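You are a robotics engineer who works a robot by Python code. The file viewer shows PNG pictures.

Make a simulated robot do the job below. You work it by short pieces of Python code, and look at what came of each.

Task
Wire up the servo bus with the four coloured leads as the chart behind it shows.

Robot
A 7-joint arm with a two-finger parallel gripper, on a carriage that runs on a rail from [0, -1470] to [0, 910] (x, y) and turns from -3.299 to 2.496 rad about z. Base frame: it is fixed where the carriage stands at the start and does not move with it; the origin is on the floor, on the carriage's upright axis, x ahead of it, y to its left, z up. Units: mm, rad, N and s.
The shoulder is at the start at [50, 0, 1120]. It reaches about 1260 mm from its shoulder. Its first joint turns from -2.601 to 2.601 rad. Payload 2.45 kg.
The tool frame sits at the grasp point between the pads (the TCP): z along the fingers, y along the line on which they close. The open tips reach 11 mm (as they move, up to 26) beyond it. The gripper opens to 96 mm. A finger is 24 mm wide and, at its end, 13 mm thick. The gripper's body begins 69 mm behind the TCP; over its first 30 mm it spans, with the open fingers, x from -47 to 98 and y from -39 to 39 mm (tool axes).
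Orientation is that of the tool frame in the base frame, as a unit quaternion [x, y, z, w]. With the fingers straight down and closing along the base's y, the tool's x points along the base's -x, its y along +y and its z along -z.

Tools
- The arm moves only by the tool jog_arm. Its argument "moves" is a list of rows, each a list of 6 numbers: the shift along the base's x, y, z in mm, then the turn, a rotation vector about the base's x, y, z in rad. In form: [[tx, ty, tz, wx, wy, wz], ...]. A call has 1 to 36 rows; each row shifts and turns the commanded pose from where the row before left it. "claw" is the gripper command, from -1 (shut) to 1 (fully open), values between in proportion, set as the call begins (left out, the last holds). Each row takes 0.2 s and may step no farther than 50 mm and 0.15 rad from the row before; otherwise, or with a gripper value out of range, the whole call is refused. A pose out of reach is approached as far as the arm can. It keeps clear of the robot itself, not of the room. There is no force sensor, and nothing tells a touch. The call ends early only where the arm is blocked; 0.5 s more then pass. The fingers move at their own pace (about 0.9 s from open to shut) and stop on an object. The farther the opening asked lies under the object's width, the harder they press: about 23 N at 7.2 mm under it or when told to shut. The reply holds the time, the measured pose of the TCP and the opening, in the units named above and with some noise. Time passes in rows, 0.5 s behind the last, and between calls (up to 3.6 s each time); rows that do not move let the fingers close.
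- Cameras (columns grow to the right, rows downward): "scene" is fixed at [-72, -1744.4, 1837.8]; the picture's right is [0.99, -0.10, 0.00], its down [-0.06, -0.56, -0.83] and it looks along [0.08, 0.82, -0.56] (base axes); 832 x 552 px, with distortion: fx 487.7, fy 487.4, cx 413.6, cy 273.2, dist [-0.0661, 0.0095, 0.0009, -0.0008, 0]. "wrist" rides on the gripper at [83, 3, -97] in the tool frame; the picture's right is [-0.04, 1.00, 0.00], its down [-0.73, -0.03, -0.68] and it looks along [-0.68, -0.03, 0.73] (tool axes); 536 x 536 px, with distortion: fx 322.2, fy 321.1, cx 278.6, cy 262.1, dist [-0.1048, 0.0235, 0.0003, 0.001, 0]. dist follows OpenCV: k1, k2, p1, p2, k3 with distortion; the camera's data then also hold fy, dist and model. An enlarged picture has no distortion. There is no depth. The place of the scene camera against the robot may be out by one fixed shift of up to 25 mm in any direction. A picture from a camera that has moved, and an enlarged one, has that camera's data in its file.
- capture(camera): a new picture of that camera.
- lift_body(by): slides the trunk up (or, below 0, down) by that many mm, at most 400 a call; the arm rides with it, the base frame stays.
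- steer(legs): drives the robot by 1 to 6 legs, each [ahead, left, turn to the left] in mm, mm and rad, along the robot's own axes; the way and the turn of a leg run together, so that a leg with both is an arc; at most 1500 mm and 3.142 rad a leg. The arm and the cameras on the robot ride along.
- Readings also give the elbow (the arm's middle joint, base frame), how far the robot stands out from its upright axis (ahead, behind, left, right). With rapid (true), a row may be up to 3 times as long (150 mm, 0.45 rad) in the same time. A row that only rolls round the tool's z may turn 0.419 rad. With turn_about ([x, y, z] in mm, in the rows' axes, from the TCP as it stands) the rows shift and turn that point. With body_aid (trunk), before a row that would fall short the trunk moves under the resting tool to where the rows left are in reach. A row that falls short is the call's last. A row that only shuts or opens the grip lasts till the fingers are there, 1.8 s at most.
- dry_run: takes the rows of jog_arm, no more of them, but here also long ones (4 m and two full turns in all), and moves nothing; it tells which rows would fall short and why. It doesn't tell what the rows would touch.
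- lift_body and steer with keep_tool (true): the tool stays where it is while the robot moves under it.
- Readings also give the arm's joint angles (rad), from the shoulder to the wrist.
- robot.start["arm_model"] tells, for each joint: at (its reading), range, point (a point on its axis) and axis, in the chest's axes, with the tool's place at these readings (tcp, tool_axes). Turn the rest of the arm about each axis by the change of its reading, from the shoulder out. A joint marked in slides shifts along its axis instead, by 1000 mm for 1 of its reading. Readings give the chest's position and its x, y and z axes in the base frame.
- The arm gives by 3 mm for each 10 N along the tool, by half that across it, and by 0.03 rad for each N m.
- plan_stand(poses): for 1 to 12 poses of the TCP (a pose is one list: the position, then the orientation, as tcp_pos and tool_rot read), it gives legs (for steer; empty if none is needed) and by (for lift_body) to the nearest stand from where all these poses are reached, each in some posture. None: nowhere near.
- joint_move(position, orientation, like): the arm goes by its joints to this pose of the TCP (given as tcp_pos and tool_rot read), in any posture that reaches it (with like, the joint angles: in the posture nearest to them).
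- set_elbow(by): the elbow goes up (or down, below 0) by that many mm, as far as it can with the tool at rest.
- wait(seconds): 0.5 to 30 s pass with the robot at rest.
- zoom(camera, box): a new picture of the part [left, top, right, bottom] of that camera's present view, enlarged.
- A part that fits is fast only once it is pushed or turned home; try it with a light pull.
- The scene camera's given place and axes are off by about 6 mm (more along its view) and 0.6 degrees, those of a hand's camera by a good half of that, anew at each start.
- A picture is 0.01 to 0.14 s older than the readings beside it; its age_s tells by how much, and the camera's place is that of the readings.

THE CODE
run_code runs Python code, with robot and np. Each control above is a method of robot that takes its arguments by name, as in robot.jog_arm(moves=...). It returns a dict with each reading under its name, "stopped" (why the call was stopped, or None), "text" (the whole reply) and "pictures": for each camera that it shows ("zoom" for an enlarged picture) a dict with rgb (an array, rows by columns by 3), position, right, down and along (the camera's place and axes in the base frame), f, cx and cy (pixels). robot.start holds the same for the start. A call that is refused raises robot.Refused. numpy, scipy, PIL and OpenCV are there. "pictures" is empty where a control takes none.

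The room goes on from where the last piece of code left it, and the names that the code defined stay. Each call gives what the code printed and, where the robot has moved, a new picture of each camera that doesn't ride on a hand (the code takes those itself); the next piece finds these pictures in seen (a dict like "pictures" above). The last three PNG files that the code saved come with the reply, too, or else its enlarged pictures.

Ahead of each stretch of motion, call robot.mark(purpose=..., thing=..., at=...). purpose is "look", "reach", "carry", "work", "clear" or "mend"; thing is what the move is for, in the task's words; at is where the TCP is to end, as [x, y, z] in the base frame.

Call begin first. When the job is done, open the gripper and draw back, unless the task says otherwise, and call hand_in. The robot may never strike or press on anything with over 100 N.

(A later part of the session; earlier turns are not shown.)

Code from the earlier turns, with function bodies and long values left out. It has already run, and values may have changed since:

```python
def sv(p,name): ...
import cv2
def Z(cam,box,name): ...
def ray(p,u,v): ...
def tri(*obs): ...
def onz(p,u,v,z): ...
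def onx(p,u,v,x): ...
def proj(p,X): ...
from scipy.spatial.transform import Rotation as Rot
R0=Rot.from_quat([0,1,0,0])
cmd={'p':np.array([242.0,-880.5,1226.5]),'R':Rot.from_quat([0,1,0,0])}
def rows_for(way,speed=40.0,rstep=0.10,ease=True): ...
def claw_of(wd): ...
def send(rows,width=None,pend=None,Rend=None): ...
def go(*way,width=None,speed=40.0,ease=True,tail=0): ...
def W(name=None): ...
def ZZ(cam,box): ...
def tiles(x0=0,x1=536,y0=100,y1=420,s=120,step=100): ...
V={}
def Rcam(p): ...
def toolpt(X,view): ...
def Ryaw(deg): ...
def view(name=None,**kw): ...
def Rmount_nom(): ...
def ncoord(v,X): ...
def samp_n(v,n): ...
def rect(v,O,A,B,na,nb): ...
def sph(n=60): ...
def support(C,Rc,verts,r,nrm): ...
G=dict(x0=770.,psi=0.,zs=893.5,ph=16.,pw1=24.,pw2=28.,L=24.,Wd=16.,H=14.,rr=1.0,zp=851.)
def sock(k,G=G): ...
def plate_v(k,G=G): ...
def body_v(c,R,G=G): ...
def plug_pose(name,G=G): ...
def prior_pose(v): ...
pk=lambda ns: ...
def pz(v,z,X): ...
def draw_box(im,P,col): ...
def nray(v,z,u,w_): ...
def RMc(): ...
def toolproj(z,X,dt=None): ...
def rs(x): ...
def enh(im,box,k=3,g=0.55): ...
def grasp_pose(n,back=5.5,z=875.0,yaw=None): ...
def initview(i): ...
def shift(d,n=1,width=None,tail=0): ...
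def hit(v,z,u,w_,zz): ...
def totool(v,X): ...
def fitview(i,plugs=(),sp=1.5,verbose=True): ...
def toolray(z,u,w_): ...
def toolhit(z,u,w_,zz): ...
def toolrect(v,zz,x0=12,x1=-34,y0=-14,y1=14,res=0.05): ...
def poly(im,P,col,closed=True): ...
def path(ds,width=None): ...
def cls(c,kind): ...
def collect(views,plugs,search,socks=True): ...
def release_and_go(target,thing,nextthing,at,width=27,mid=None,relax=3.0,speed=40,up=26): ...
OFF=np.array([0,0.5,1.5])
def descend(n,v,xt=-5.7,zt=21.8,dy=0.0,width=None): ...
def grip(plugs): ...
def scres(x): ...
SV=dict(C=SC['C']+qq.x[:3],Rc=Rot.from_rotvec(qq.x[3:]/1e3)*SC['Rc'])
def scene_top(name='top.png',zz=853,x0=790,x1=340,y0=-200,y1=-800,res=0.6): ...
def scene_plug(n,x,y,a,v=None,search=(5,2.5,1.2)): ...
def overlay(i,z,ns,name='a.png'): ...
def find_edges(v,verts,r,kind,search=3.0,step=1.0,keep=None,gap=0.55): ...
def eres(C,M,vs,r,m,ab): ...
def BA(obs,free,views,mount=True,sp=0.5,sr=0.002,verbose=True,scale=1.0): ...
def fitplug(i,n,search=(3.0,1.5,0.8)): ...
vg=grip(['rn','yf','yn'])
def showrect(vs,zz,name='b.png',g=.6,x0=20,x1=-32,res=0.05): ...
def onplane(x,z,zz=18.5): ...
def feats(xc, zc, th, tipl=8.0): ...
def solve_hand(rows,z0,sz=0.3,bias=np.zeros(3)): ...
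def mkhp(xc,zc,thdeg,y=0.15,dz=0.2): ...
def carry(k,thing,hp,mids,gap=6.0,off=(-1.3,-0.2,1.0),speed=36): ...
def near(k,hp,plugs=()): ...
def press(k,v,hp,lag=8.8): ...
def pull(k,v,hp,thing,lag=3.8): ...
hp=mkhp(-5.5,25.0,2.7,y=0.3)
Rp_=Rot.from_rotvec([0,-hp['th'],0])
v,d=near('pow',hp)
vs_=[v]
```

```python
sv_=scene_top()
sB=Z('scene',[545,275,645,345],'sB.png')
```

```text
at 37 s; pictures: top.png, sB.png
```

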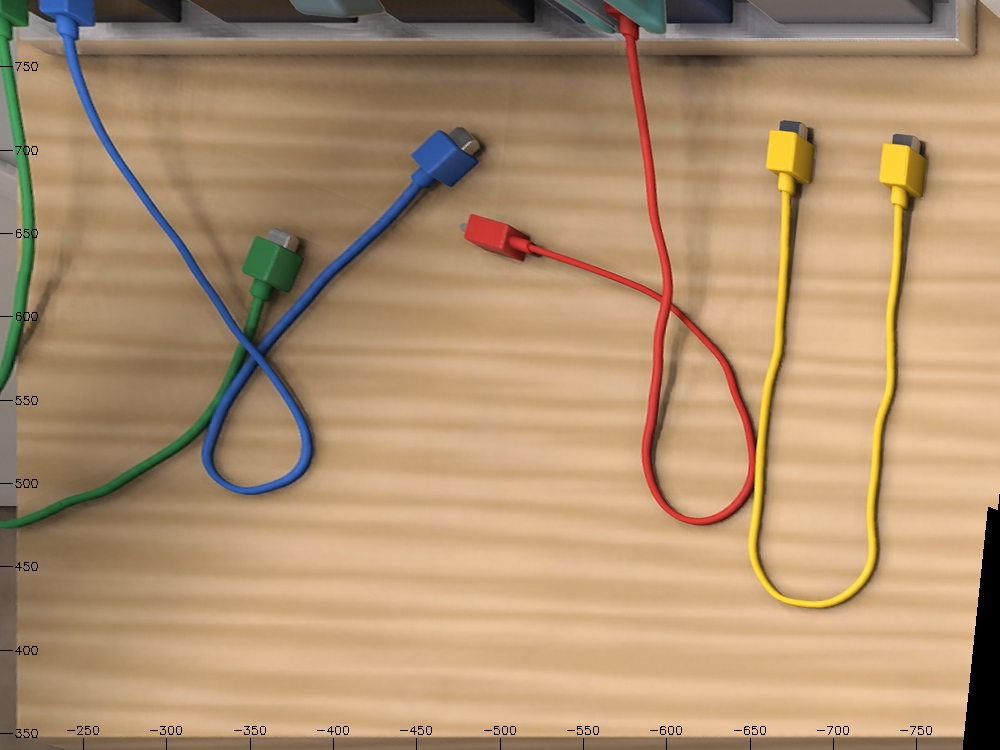

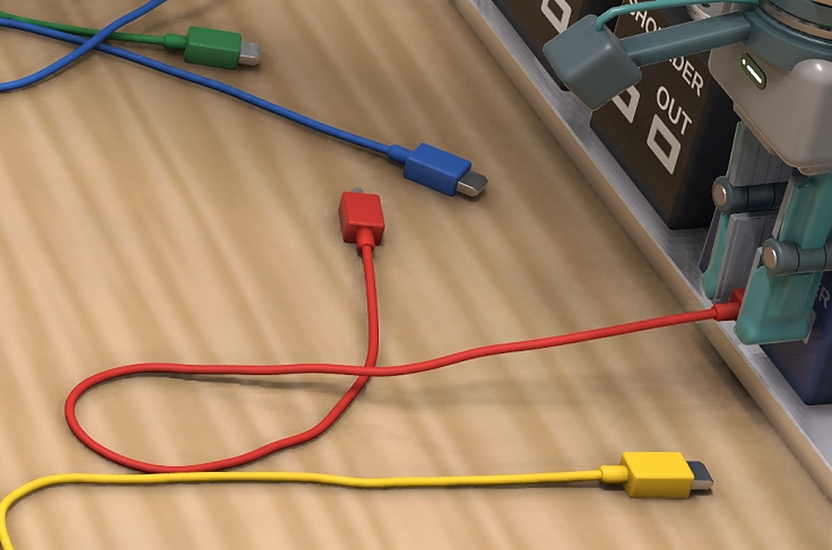

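```python
def rows_for(way,speed=40.0,rstep=0.135,ease=True):
    P=[cmd['p'].copy()];Rs=[cmd['R']]
    for p,R in way:
        P.append(np.array(p,float)); Rs.append(R if R is not None else Rs[-1])
    seg=[max(np.linalg.norm(P[i+1]-P[i]),(Rs[i+1]*Rs[i].inv()).magnitude()*speed/rstep,1e-6) for i in range(len(P)-1)]
    S=np.concatenate([[0],np.cumsum(seg)]); T=S[-1]
    n=max(1,int(np.ceil(T/speed)))
    if ease and n>=3:
        n+=1; wv=np.ones(n); wv[0]=wv[-1]=0.5
    else: wv=np.ones(n)
    s=np.cumsum(wv)/wv.sum()*T
    rows=[];pp=P[0];RR=Rs[0]
    for si in s:
        i=min(np.searchsorted(S,si,side='right')-1,len(seg)-1); t=min(1,(si-S[i])/seg[i])
        p=P[i]+(P[i+1]-P[i])*t
        R=Rot.from_rotvec((Rs[i+1]*Rs[i].inv()).as_rotvec()*t)*Rs[i]
        rows.append([float(v) for v in list(p-pp)+list((R*RR.inv()).as_rotvec())]); pp=p;RR=R
    return rows,P[-1],Rs[-1]
G['rn_x'],G['rn_y'],G['rn_a']=648.,-495.,np.radians(72)
gp=grasp_pose('rn')
r=release_and_go((gp[0]+[-1,-3,29]-OFF,gp[1]),'red lead, plug in HUB POWER','red lead, second plug',gp[0],width=26,mid=[(np.array([700,-565,940.]),Ryaw(32))],speed=32)
v=view('w.png',x0=0,x1=536,y0=60,y1=440); i=len(V)-1
a=Z('wrist',[200,130,350,280],'a.png'); v['z'].append(a)
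```

```text
t 38.0 tcp [750.8, -623.8, 917.7] err [-0.7 -0.9 -0.1] rerr [ 0. -0.  0.] w 25.8 stopped None
t 40.9 tcp [643.8, -504.7, 902.1] err [-1.5 -1.  -0.4] rerr [-0. -0. -0.] w 25.8 stopped None
view 27
at 41 s; pictures: scene, w.png, a.png
```

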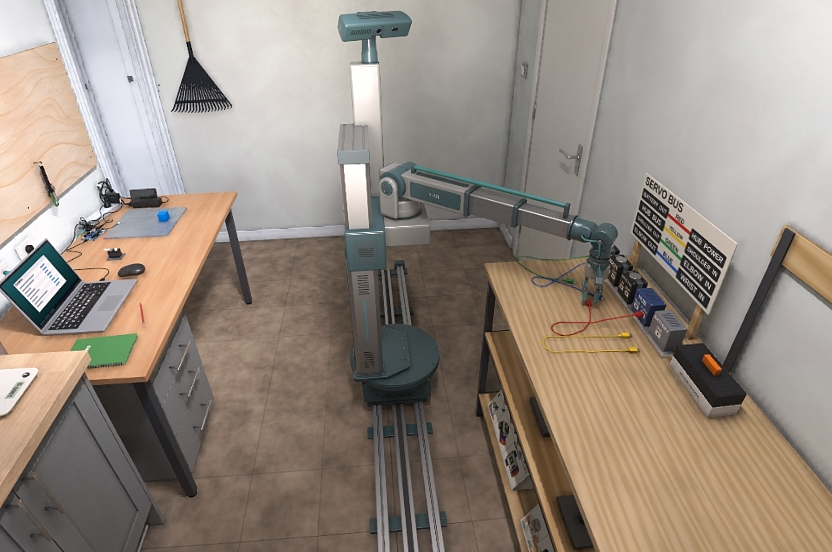

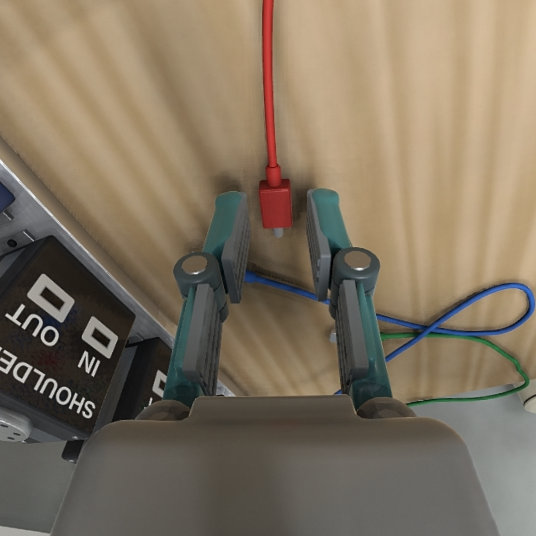

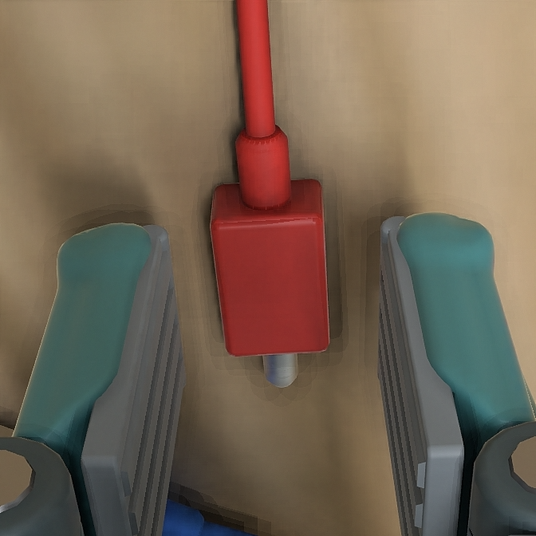

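```python
v=fitview(27)
fitplug(27,'rn',(3.5,2,1,0.6))
overlay(27,a,['rn']); print(totool(v,plug_pose('rn')[0]))
```

```text
27 P-cmd [-0.39 -1.72 -1.  ] rot [-0.8  -1.57 -2.71] sd [0.19 0.11 0.21 0.9  1.64 1.25]
[('wrout', 16, 0.02), ('shin', 36, 0.01), ('shout', 38, 0.01)]
rn [ 648.65 -497.75] 73.42942226306954 42 res 0.03 0.07
[-8.5  -1.07 48.13]
at 41 s; pictures: a.png
```

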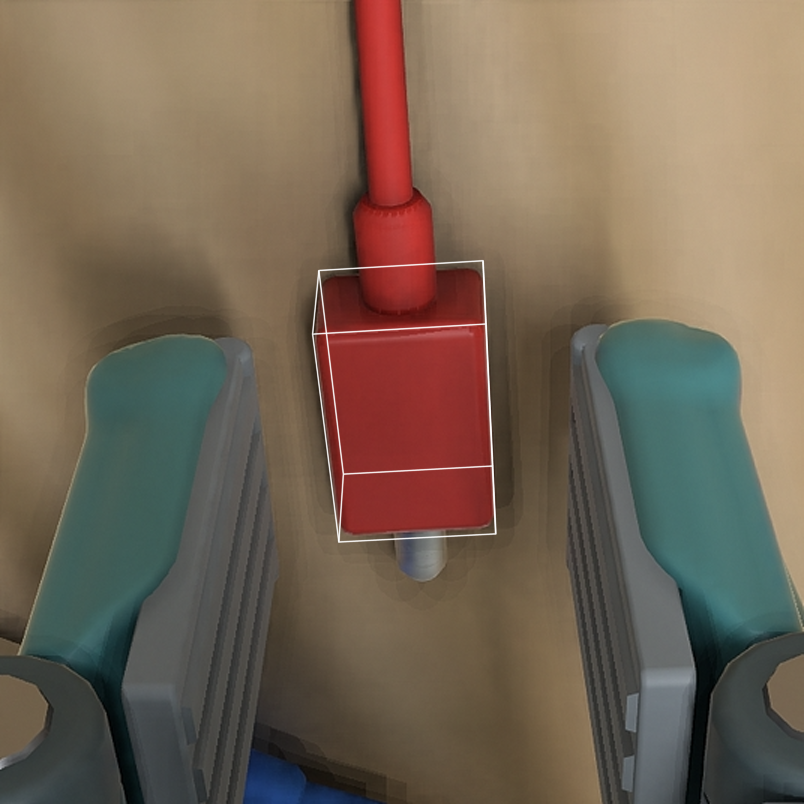

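```python
def descend(n,v,xt=-5.7,zt=22.6,dy=0.0,width=None,offz=0.7):
    c,Rp=plug_pose(n); Rg=Rp*R0
    Pt=c-Rg.apply([xt,dy,zt]); off=(v['P']-v['cmd'][0])*[0.6,0.6,0]+[0,0,offz]
    dR=Rot.from_euler('z',(Rg*v['Rt'].inv()).as_rotvec()[2])
    tgt=Pt-off; Rn=dR*cmd['R']; print('target',Pt,'turn',np.degrees(dR.as_rotvec()[2]))
    return go((tgt+[0,0,11],Rn),(tgt,Rn),speed=15,width=width)
def grip(plugs):
    path([[0,0,0],[0,0,0]],width=0)
    v=view(None,x0=0,x1=536,y0=120,y1=460); i=len(V)-1
    a=ZZ('wrist',[232,195,322,305]); v['z']+=[a,ZZ('wrist',[232,165,322,255])]; v['a']=a
    fitview(i,plugs); v['zt']=totool(v,[v['P'][0],v['P'][1],G['zp']])[2]; print('plug z in tool',v['zt'])
    return v
descend('rn',V[27])
vg=grip([])
showrect([V[14],vg],18.5)
```

```text
target [ 647.03 -503.21  875.96] turn 1.5849274506610196
t 41.8 tcp [646.7, -501.2, 875.7] err [-0.6  1.   0.4] rerr [ 0.  0. -0.] w 25.8 stopped None
t 43.0 tcp [646.2, -501.1, 875.7] err [-1.1  1.1  0.4] rerr [ 0.  0. -0.] w 16.0 stopped None
view 28
28 P-cmd [-0.95  0.85  0.2 ] rot [ 0.11  0.91 -1.52] sd [0.17 0.09 0.2  0.77 1.7  1.2 ]
[('wrout', 11, 0.01), ('shin', 38, 0.01), ('shout', 31, 0.0)]
plug z in tool 22.102117185032544
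at 43 s; pictures: scene, b.png
```

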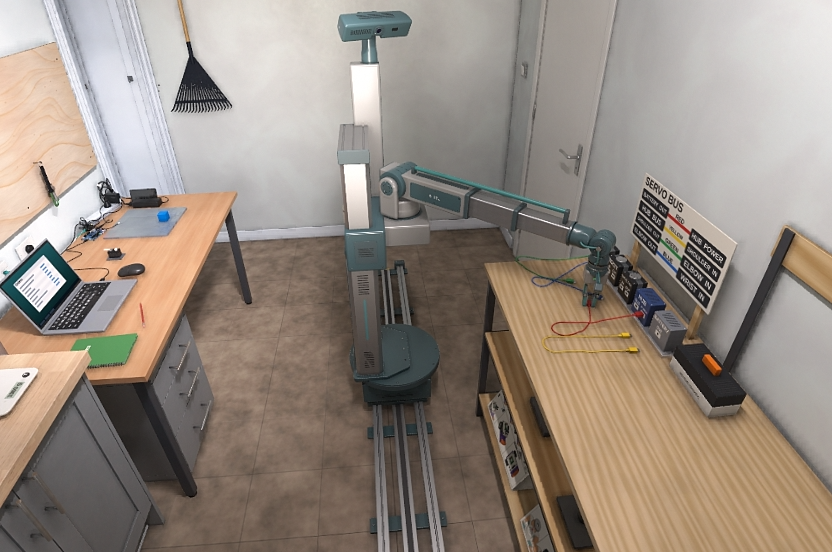

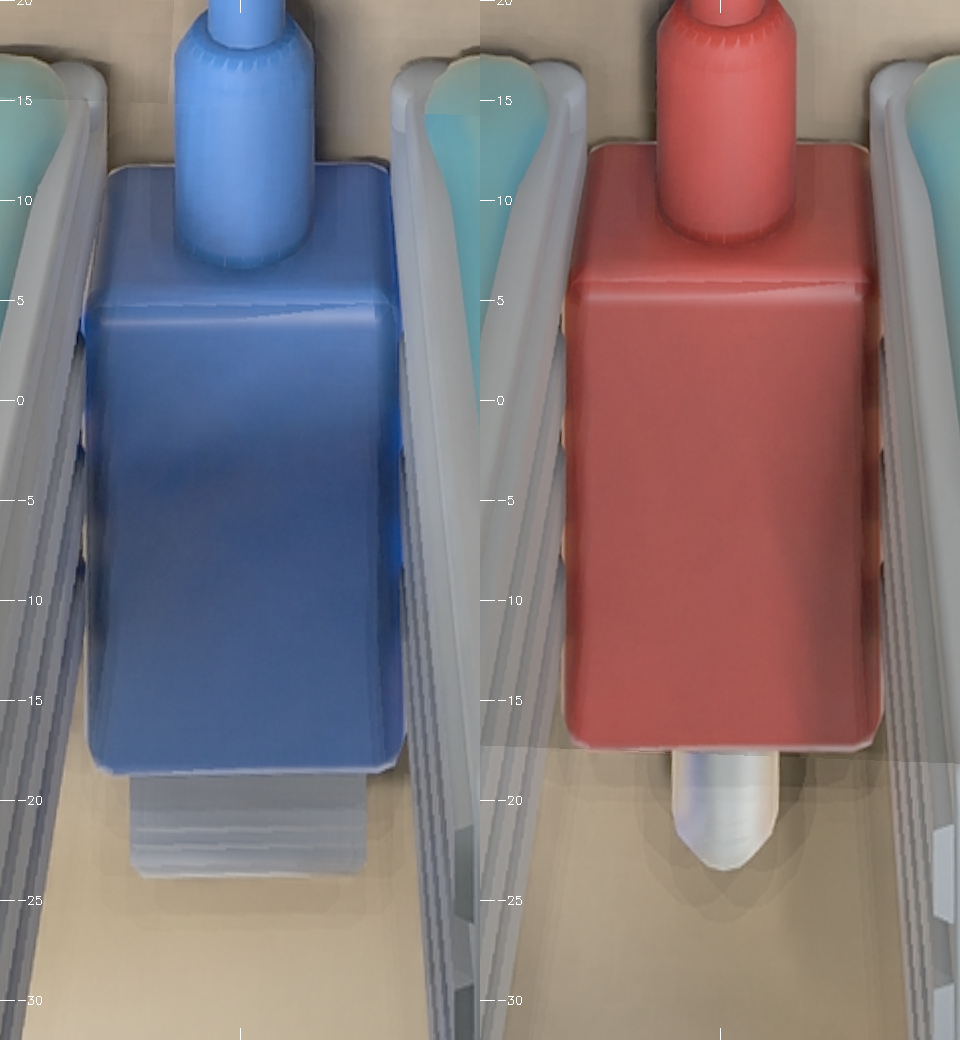

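```python
x,f=solve_hand((141,281,750),vg['zt']); print(x[:2],np.degrees(x[2]),f)
hp=mkhp(x[0],x[1],0.0,y=0.25)
r=carry('bat','red lead, plug to BATTERY OUT',hp,[(cmd['p']+[4,0,36],Ryaw(68)),([678,-535,940],Ryaw(42)),([700,-610,945],Ryaw(8)),([706,-690,932],Ryaw(-6))],speed=34,off=(-1.4,-0.2,-0.3))
v,d=near('bat',hp)
showrect([vg,v],18.5)
sv_=scene_top()
```

```text
[-4.21 22.03] 0.09564896804803608 [-0.24  0.08  0.14 -0.25]
t 46.8 tcp [740.5, -719.9, 914.8] err [-1.5 -0.1  0.4] rerr [ 0. -0.  0.] w 16.0 stopped None
view 29
29 P-cmd [-0.8   0.42 -0.31] rot [-1.15 -0.51  0.93] sd [0.27 0.13 0.26 1.25 1.65 1.2 ]
[('bus', 15, 0.01), ('pow', 28, 0.01), ('bat', 10, 0.01)]
socket minus plug face (base axes) [13.39 -0.61 -0.  ]  in tool [-29.6   -0.37  22.24]
at 47 s; pictures: scene, a.png, b.png, top.png
```

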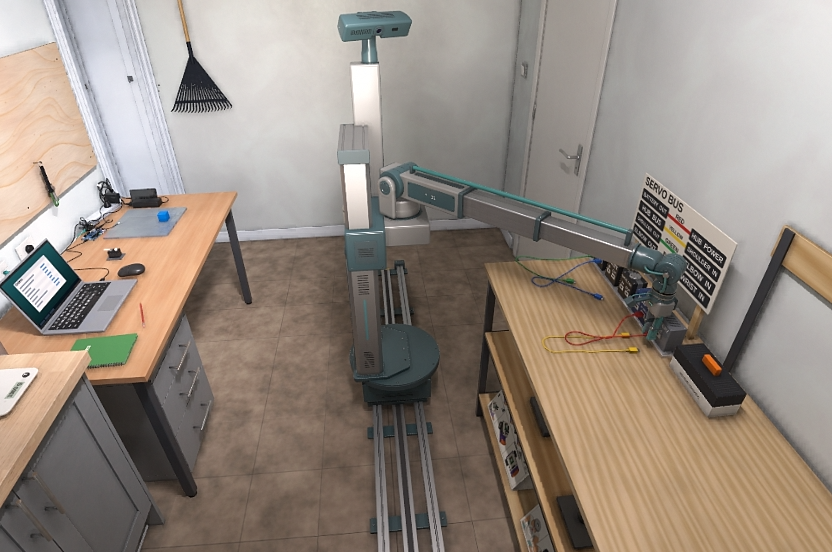

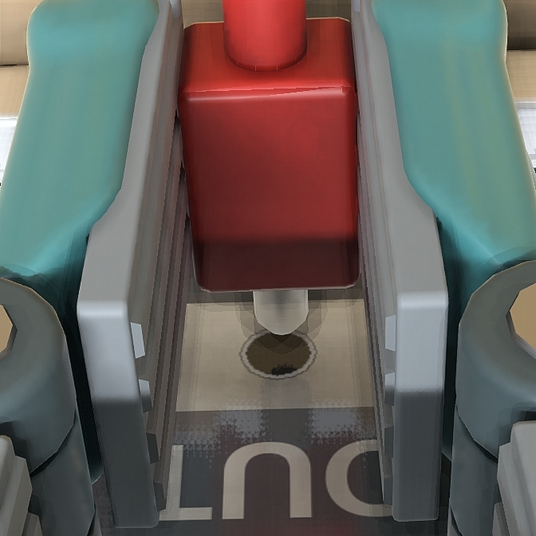

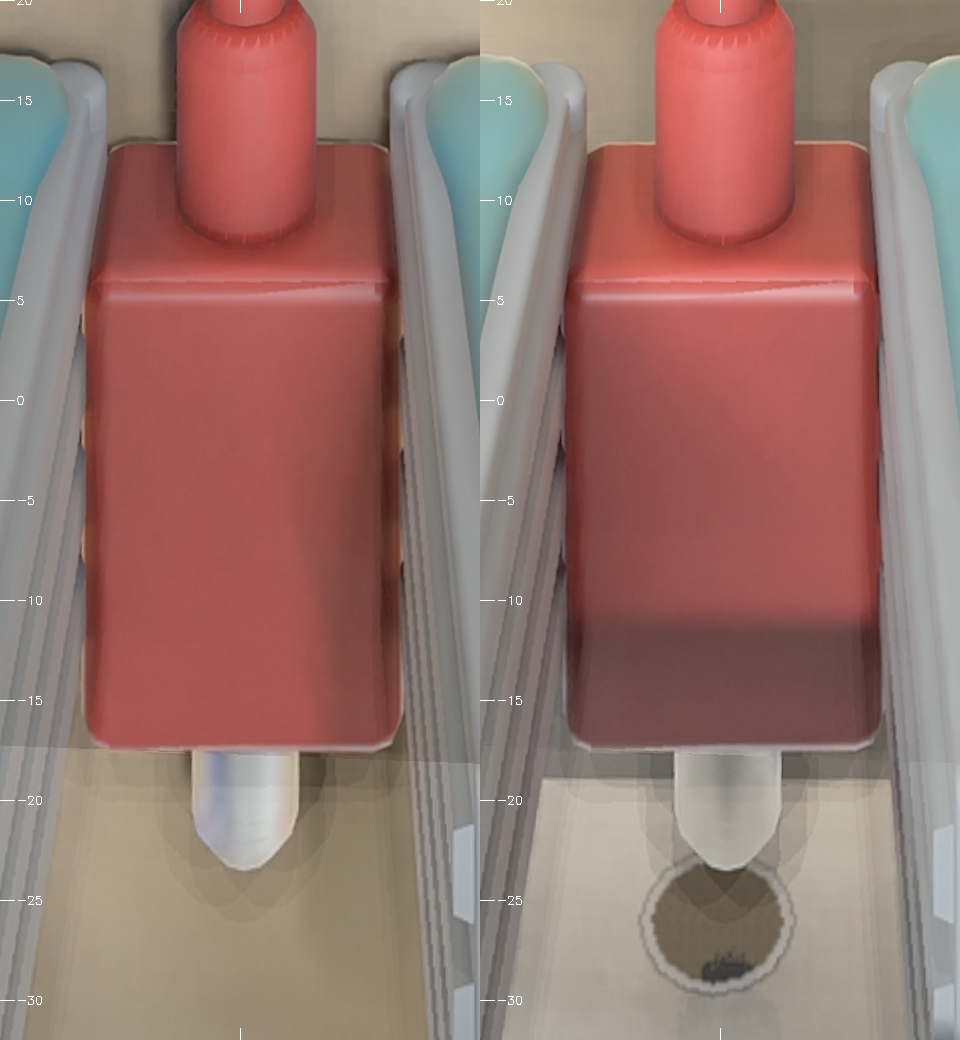

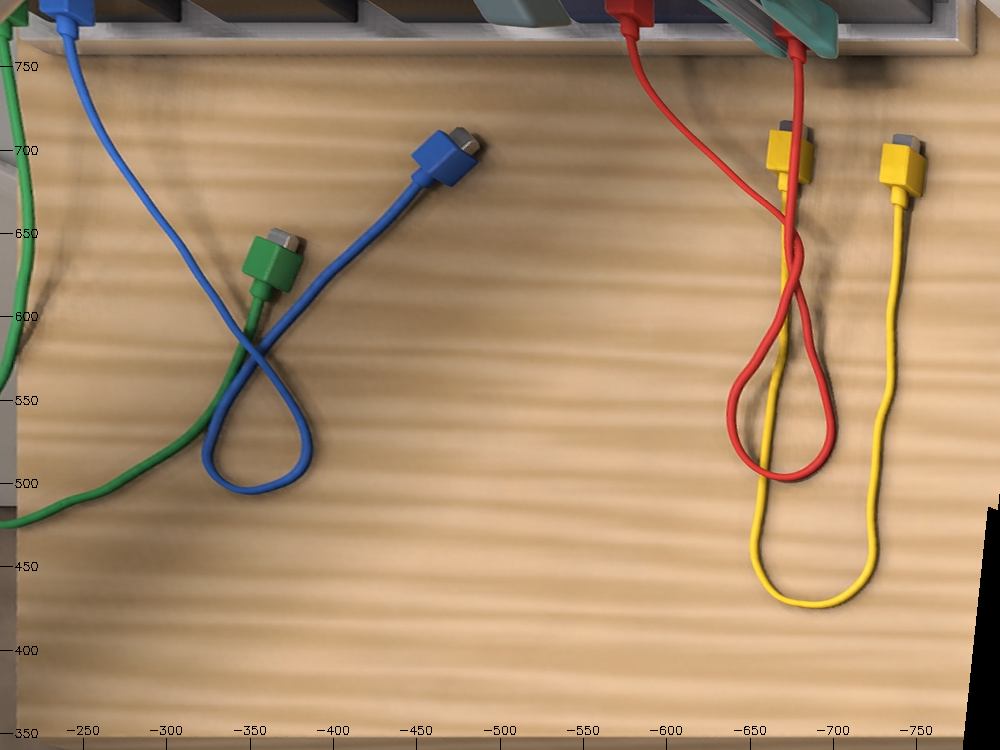

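```python
def insert(k,v,hp,name,ky=0.85):
    d=v['dd']
    robot.mark(purpose='work',thing=f'{name[0]} lead, press plug into {name[1]}',at=[float(x) for x in v['P']+d])
    g=d[0]-8.0
    path([[g*.5,d[1]*ky,d[2]],[g*.4,0,0],[2.5,0,0],[3,0,0]])
    v,d=near(k,hp); vs_=[v]
    if d[0]<6.9 and abs(d[1])<0.7 and abs(d[2])<0.7:
        v1,d1=press(k,v,hp); vs_.append(v1)
        if d1[0]<0.6:
            v2,d2=pull(k,v1,hp,f'{name[0]} lead, light pull on plug in {name[1]}'); vs_.append(v2)
    showrect(vs_,18.5); return vs_
vs_=insert('bat',v,hp,('red','BATTERY OUT'))
```

```text
t 48.2 tcp [749.3, -720.1, 916.1] err [-3.   0.3  1.7] rerr [0. 0. 0.] w 16.0 stopped None
view 30
30 P-cmd [-3.79  0.3   0.08] rot [0.1  2.17 1.5 ] sd [0.33 0.16 0.3  1.54 1.71 1.48]
[('bus', 11, 0.02), ('pow', 25, 0.01)]
socket minus plug face (base axes) [ 6.09 -0.01 -0.34]  in tool [-22.3    0.23  22.55]
press 11.094933379242367
t 49.2 tcp [754.0, -720.4, 917.1] err [-9.4 -0.   2.7] rerr [0.   0.01 0.  ] w 16.0 stopped None
view 31
31 P-cmd [-8.86  0.4   0.19] rot [ 0.76  5.35 -0.75] sd [0.36 0.23 0.34 1.81 1.86 1.67]
[('pow', 28, 0.02)]
socket minus plug face (base axes) [ 0.13 -0.08 -0.4 ]  in tool [-16.34   0.17  22.63]
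pull -12.663676689024147
t 50.0 tcp [753.6, -720.3, 916.7] err [2.9 0.1 2.3] rerr [-0.   -0.01  0.  ] w 16.0 stopped None
view 32
32 P-cmd [ 3.53  0.36 -0.03] rot [-1.15 -1.77  0.65] sd [0.34 0.2  0.33 1.79 1.83 1.63]
[('pow', 29, 0.01)]
socket minus plug face (base axes) [ 0.25 -0.03 -0.29]  in tool [-16.45   0.22  22.52]
at 50 s; pictures: scene, a.png, b.png
```

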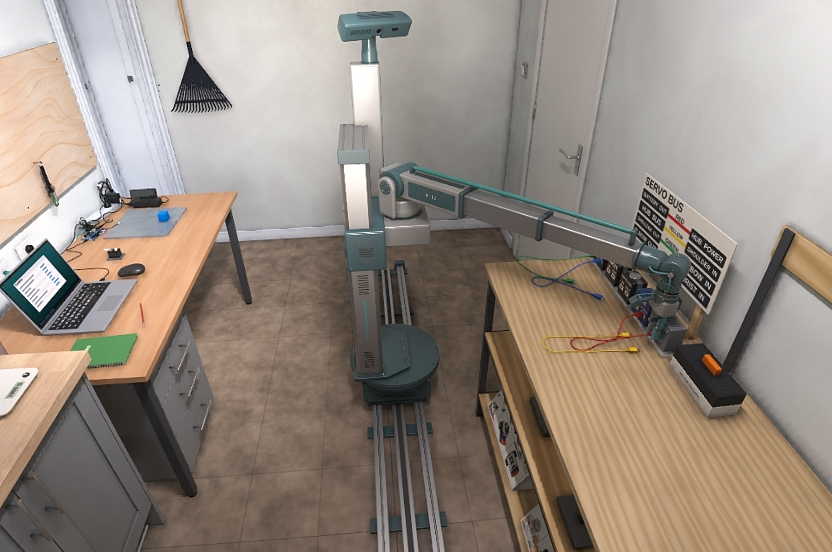

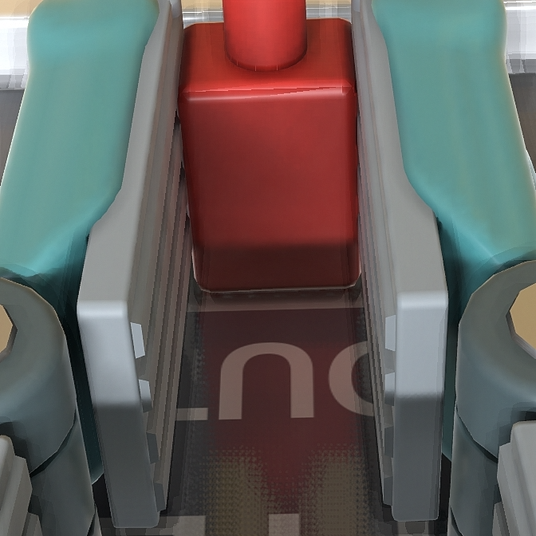

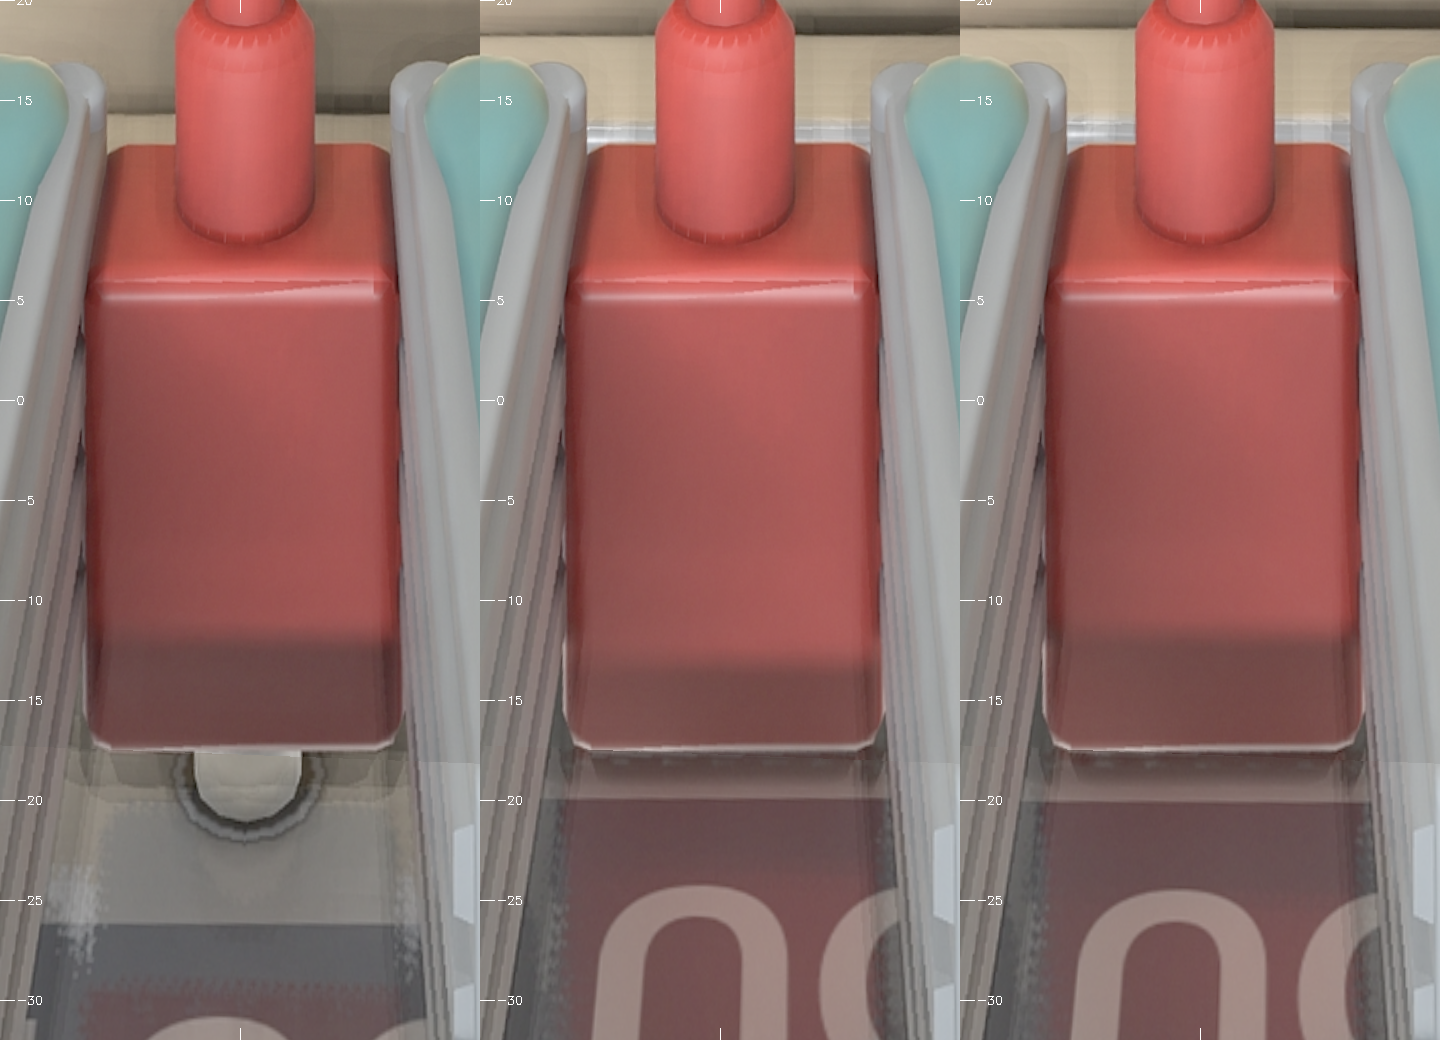

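```python
w_=W('w.png')
sB=Z('scene',[555,295,675,375],'sB.png')
sv_=scene_top()
```

```text
at 50 s; pictures: w.png, sB.png, top.png
```

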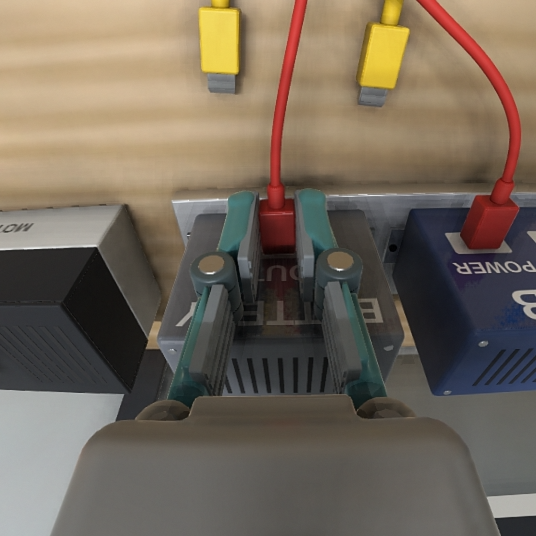

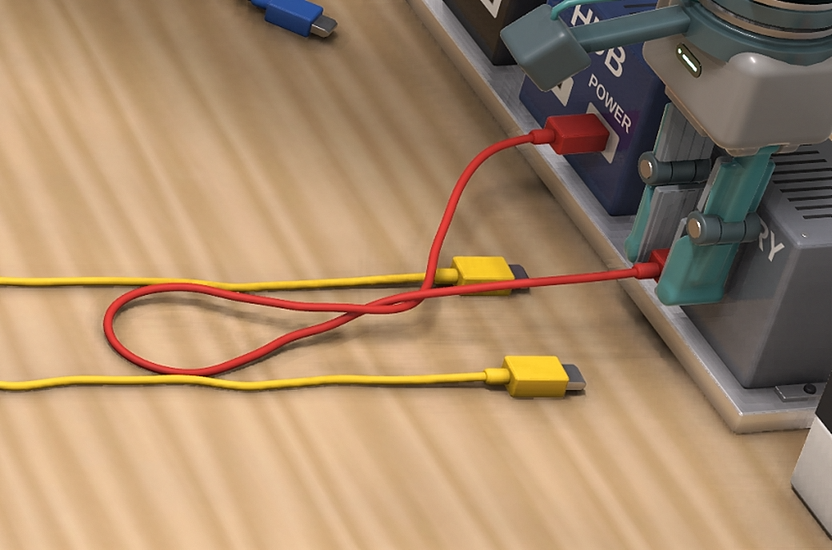

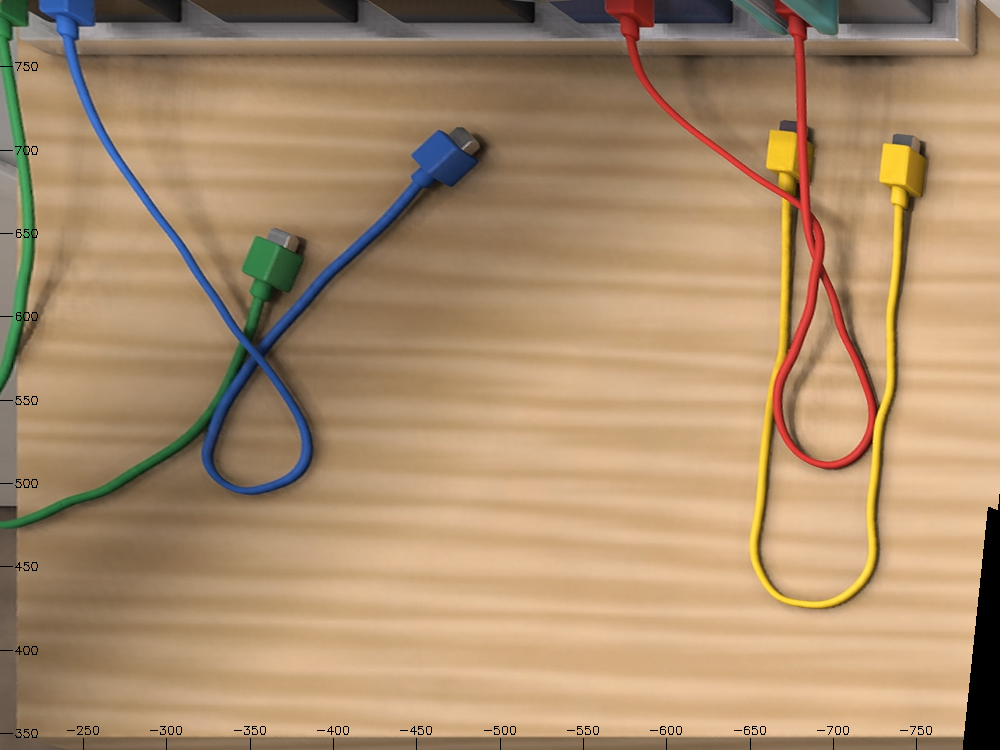

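```python
def wray(v,u,w_):
    p=v['full']; K=np.array([[p['f'],0,p['cx']],[0,p['fy'],p['cy']],[0,0,1]])
    x,y=cv2.undistortPoints(np.array([[[u,w_]]],float),K,np.array(p['dist'],float))[0,0]
    d=v['Rc'].apply([x,y,1]); return v['C'],d/np.linalg.norm(d)
def curve3d(v,wpts,z,spts):
    sp=np.array(spts,float); t=np.linspace(0,len(sp)-1,400); S=np.stack([np.interp(t,np.arange(len(sp)),sp[:,k]) for k in (0,1)],1); out=[]
    for u,w_ in wpts:
        o,d=wray(v,u,w_); L=np.arange(60,400,0.25); X=o+L[:,None]*d; X=X[(X[:,2]>846)&(X[:,2]<905)]
        P=pz(SV,z,X); D=np.linalg.norm(P[:,None]-S[None],axis=2).min(1); j=D.argmin(); out.append(list(X[j])+[D[j]])
    return np.array(out)
v=V[32]
print(curve3d(v,[(508,178),(515,140),(500,85),(465,40),(422,2)],sB,[(540,136),(500,145),(470,170),(447,215),(433,265),(428,292),(405,307)]))
print(curve3d(v,[(275,180),(279,120),(288,70),(301,2)],sB,[(640,272),(560,281),(480,289),(420,295),(370,305)]))
```

```text
[[ 738.58 -618.47  886.66    0.05]
 [ 720.5  -624.34  888.68    0.07]
 [ 700.98 -636.52  885.24    0.08]
 [ 687.52 -651.34  879.37    0.05]
 [ 676.97 -665.07  867.77    0.1 ]]
[[ 735.52 -720.11  890.76    0.21]
 [ 712.38 -717.61  887.12    0.04]
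 [ 696.1  -713.83  882.79    0.25]
 [ 676.07 -709.01  877.61    0.19]]
at 50 s; pictures: none, as the robot has not moved
```

```python
gp=grasp_pose('yf'); print(gp[0])
r=release_and_go((np.array([672,-606,891.]),Ryaw(-6.5)),'red lead, plug in BATTERY OUT','yellow lead, far plug',gp[0],width=25,mid=[(np.array([712,-665,942.]),Ryaw(-3)),(np.array([676,-612,930.]),Ryaw(-6.5))],speed=30,up=28)
v=view('w.png',x0=0,x1=536,y0=0,y1=460); i=len(V)-1
fitview(i,['yn'])
fitplug(i,'yf',(2,1))
sB=Z('scene',[555,295,675,375],'sB.png')
```

```text
[ 691.65 -672.84  875.  ]
t 51.3 tcp [752.0, -719.3, 914.9] err [-1.7  1.1  0.5] rerr [-0.  0.  0.] w 25.6 stopped None
t 53.6 tcp [672.6, -604.7, 889.5] err [ 0.6  1.3 -1.5] rerr [-0.  0. -0.] w 25.6 stopped None
view 33
33 P-cmd [ 0.79  1.73 -2.24] rot [-1.39  1.27 -1.62] sd [0.03 0.06 0.07 0.28 0.83 0.46]
[('shin', 28, 0.01), ('shout', 41, 0.01), ('bus', 17, 0.01), ('pow', 36, 0.02), ('bat', 24, 0.01), ('yn', 32, 0.05)]
yf [ 697.26 -673.52] -6.401931059122634 23 res 0.02 0.94
at 54 s; pictures: scene, w.png, sB.png
```

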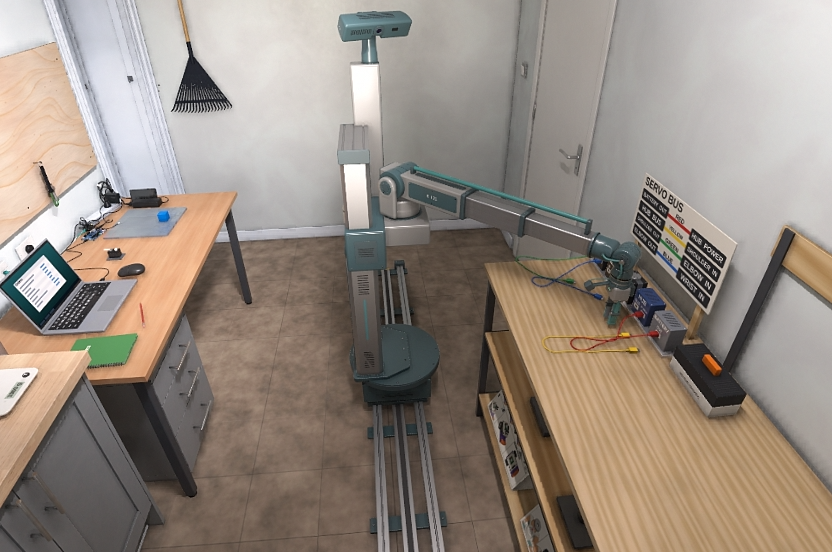

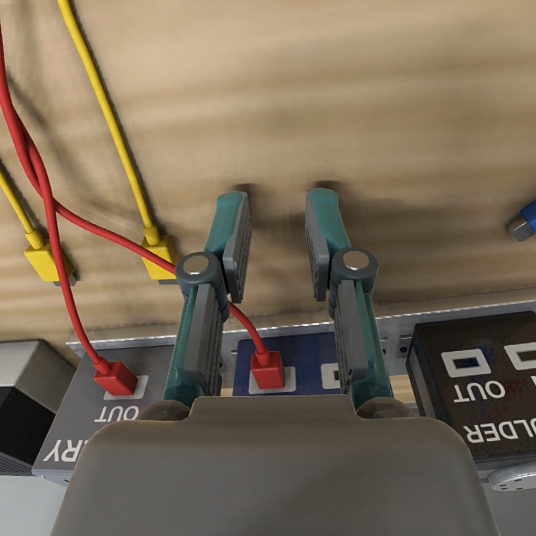

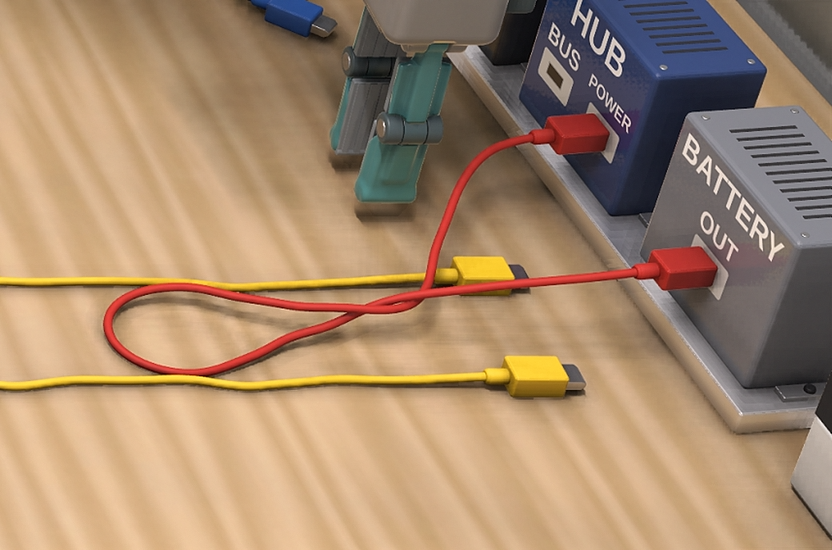

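```python
def curve3d_ww(v1,wpts,v2,spts):
    sp=np.array(spts,float); t=np.linspace(0,len(sp)-1,400); S=np.stack([np.interp(t,np.arange(len(sp)),sp[:,k]) for k in (0,1)],1); out=[]
    p=dict(v2['full']); M=v2['Rc'].as_matrix(); p.update(position=v2['C'],right=M[:,0],down=M[:,1],along=M[:,2])
    for u,w_ in wpts:
        o,d=wray(v1,u,w_); L=np.arange(60,400,0.25); X=o+L[:,None]*d; X=X[(X[:,2]>846)&(X[:,2]<905)]
        P=proj(p,X); D=np.linalg.norm(P[:,None]-S[None],axis=2).min(1); j=D.argmin(); out.append(list(X[j])+[D[j]])
    return np.array(out)
print(curve3d(V[33],[(260,345),(245,320),(172,268),(140,250),(105,234),(75,219),(55,205),(35,180)],sB,[(540,136),(500,145),(470,170),(447,215),(433,265),(428,292),(405,307),(370,310)]))
print(curve3d_ww(V[32],[(515,140),(500,85),(465,40),(422,2)],V[33],[(262,350),(245,320),(230,305),(172,268),(140,250),(105,234),(75,219),(55,205)]))
```

```text
[[ 734.22 -623.04  890.29    0.06]
 [ 715.67 -627.06  887.27    0.28]
 [ 684.   -655.16  878.23    0.23]
 [ 674.58 -668.46  873.86    0.25]
 [ 665.09 -682.8   870.88    0.13]
 [ 657.25 -696.2   866.71    0.25]
 [ 648.69 -701.58  866.42    0.05]
 [ 636.04 -704.14  865.17    0.28]]
[[ 720.03 -625.2   889.81    0.19]
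 [ 701.12 -636.13  884.62    0.21]
 [ 687.52 -651.34  879.37    0.42]
 [ 676.72 -667.18  873.65    0.33]]
at 54 s; pictures: none, as the robot has not moved
```

```python
r=go([686,-624,892],[693,-655,892],[691.3,-674.0,892],speed=16)
v=view('w.png',x0=0,x1=536,y0=60,y1=460); i=len(V)-1
a=ZZ('wrist',[200,130,350,280]); v['z'].append(a)
fitview(i,[])
fitplug(i,'yf',(2,1)); print(totool(v,plug_pose('yf')[0]))
overlay(i,a,['yf'])
sB=Z('scene',[555,295,675,375],'sB.png')
```

```text
t 55.3 tcp [691.5, -673.7, 891.2] err [ 0.2  0.3 -0.8] rerr [ 0.  0. -0.] w 24.8 stopped None
view 34
34 P-cmd [-0.08  0.86 -1.89] rot [ 0.26 -0.16 -0.11] sd [0.09 0.12 0.15 0.73 1.76 1.22]
[('bus', 44, 0.02), ('pow', 16, 0.02), ('bat', 16, 0.02)]
yf [ 697.24 -673.53] -6.139721452733065 28 res 0.03 0.59
[-6.01  0.29 36.75]
at 55 s; pictures: scene, w.png, a.png, sB.png
```

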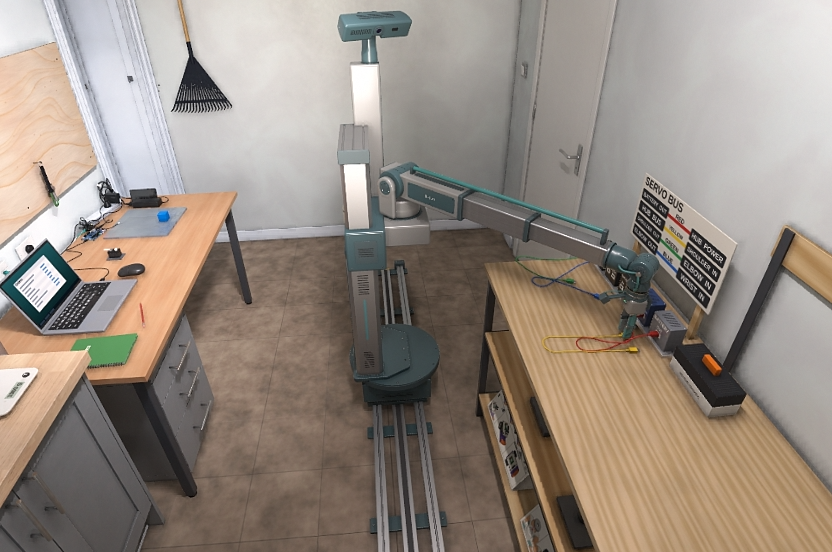

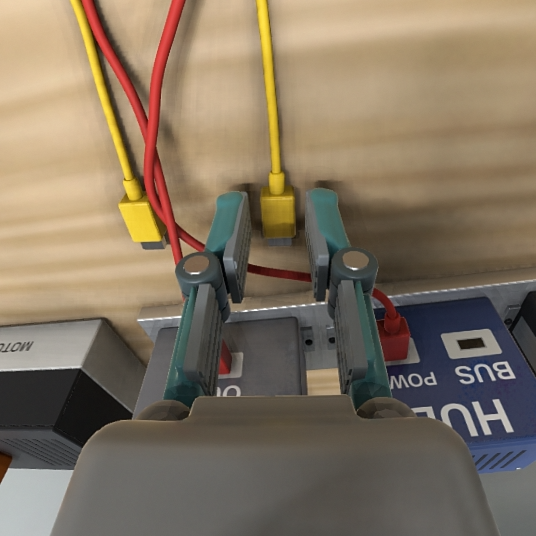

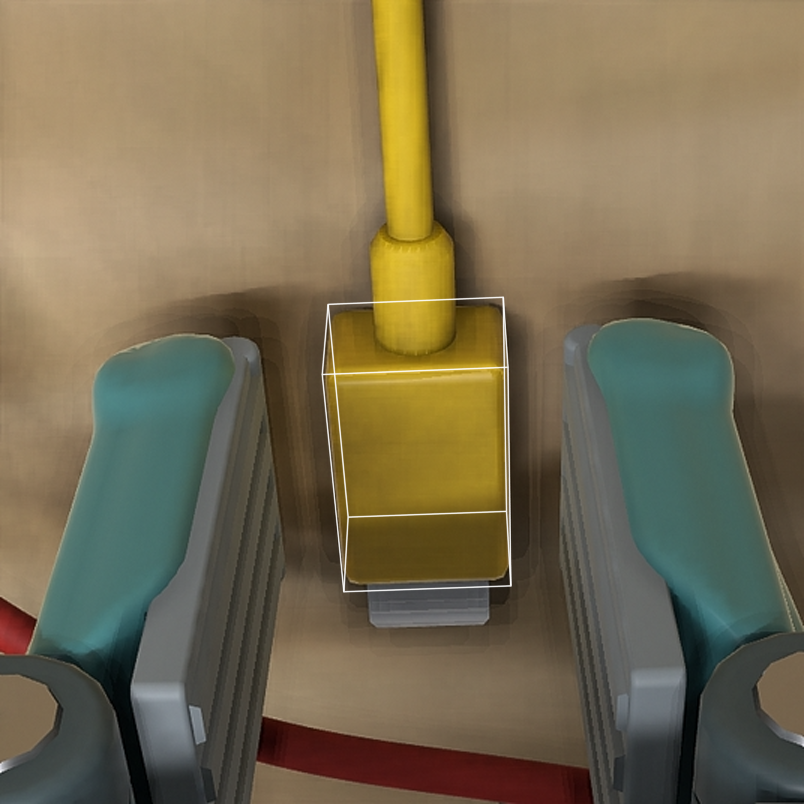

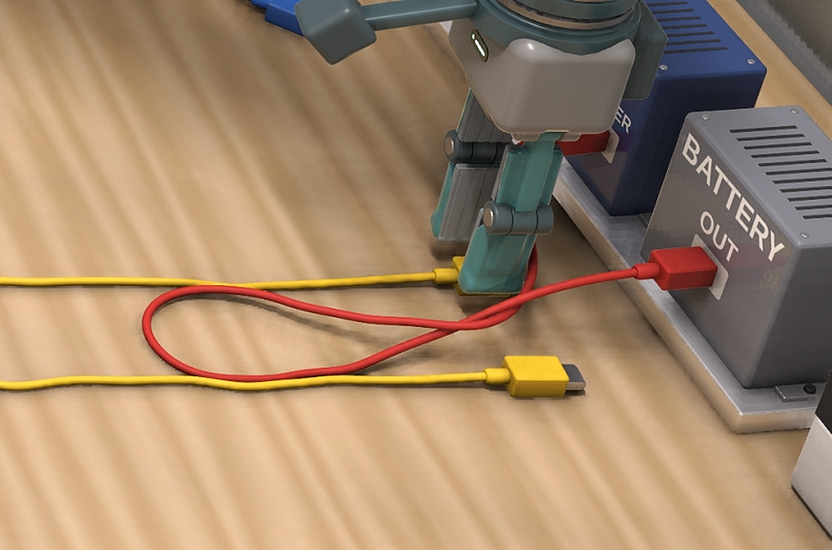

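```python
def descend(n,v,xt=-5.7,zt=22.6,dy=0.0,width=None,offz=0.7):
    c,Rp=plug_pose(n); Rg=Rp*R0
    Pt=c-Rg.apply([xt,dy,zt]); off=(v['P']-v['cmd'][0])*[0.6,0.6,0]+[0,0,offz]
    dR=Rot.from_euler('z',(Rg*v['Rt'].inv()).as_rotvec()[2])
    tgt=Pt-off; Rn=dR*cmd['R']; print('target',Pt,'turn',np.degrees(dR.as_rotvec()[2]))
    return go((tgt+[0,0,11],Rn),(tgt,Rn),speed=15,width=width)
descend('yf',V[34],offz=-1.3)
vg=grip([])
showrect([V[14],vg],18.5)
w_=W('w.png')
```

```text
target [ 691.57 -672.92  875.96] turn 0.36655113048593263
t 56.0 tcp [690.7, -673.0, 877.4] err [-0.9  0.4  0.1] rerr [-0.  0.  0.] w 24.8 stopped None
t 57.0 tcp [690.6, -673.1, 877.2] err [-1.   0.3 -0.1] rerr [-0.  0.  0.] w 15.7 stopped None
view 35
35 P-cmd [ 0.48  0.5  -0.57] rot [-1.12 -0.48  1.65] sd [0.09 0.11 0.15 0.76 1.78 1.2 ]
[('bus', 45, 0.01), ('pow', 18, 0.02), ('bat', 8, 0.01)]
plug z in tool 23.326416167110995
at 57 s; pictures: scene, b.png, w.png
```

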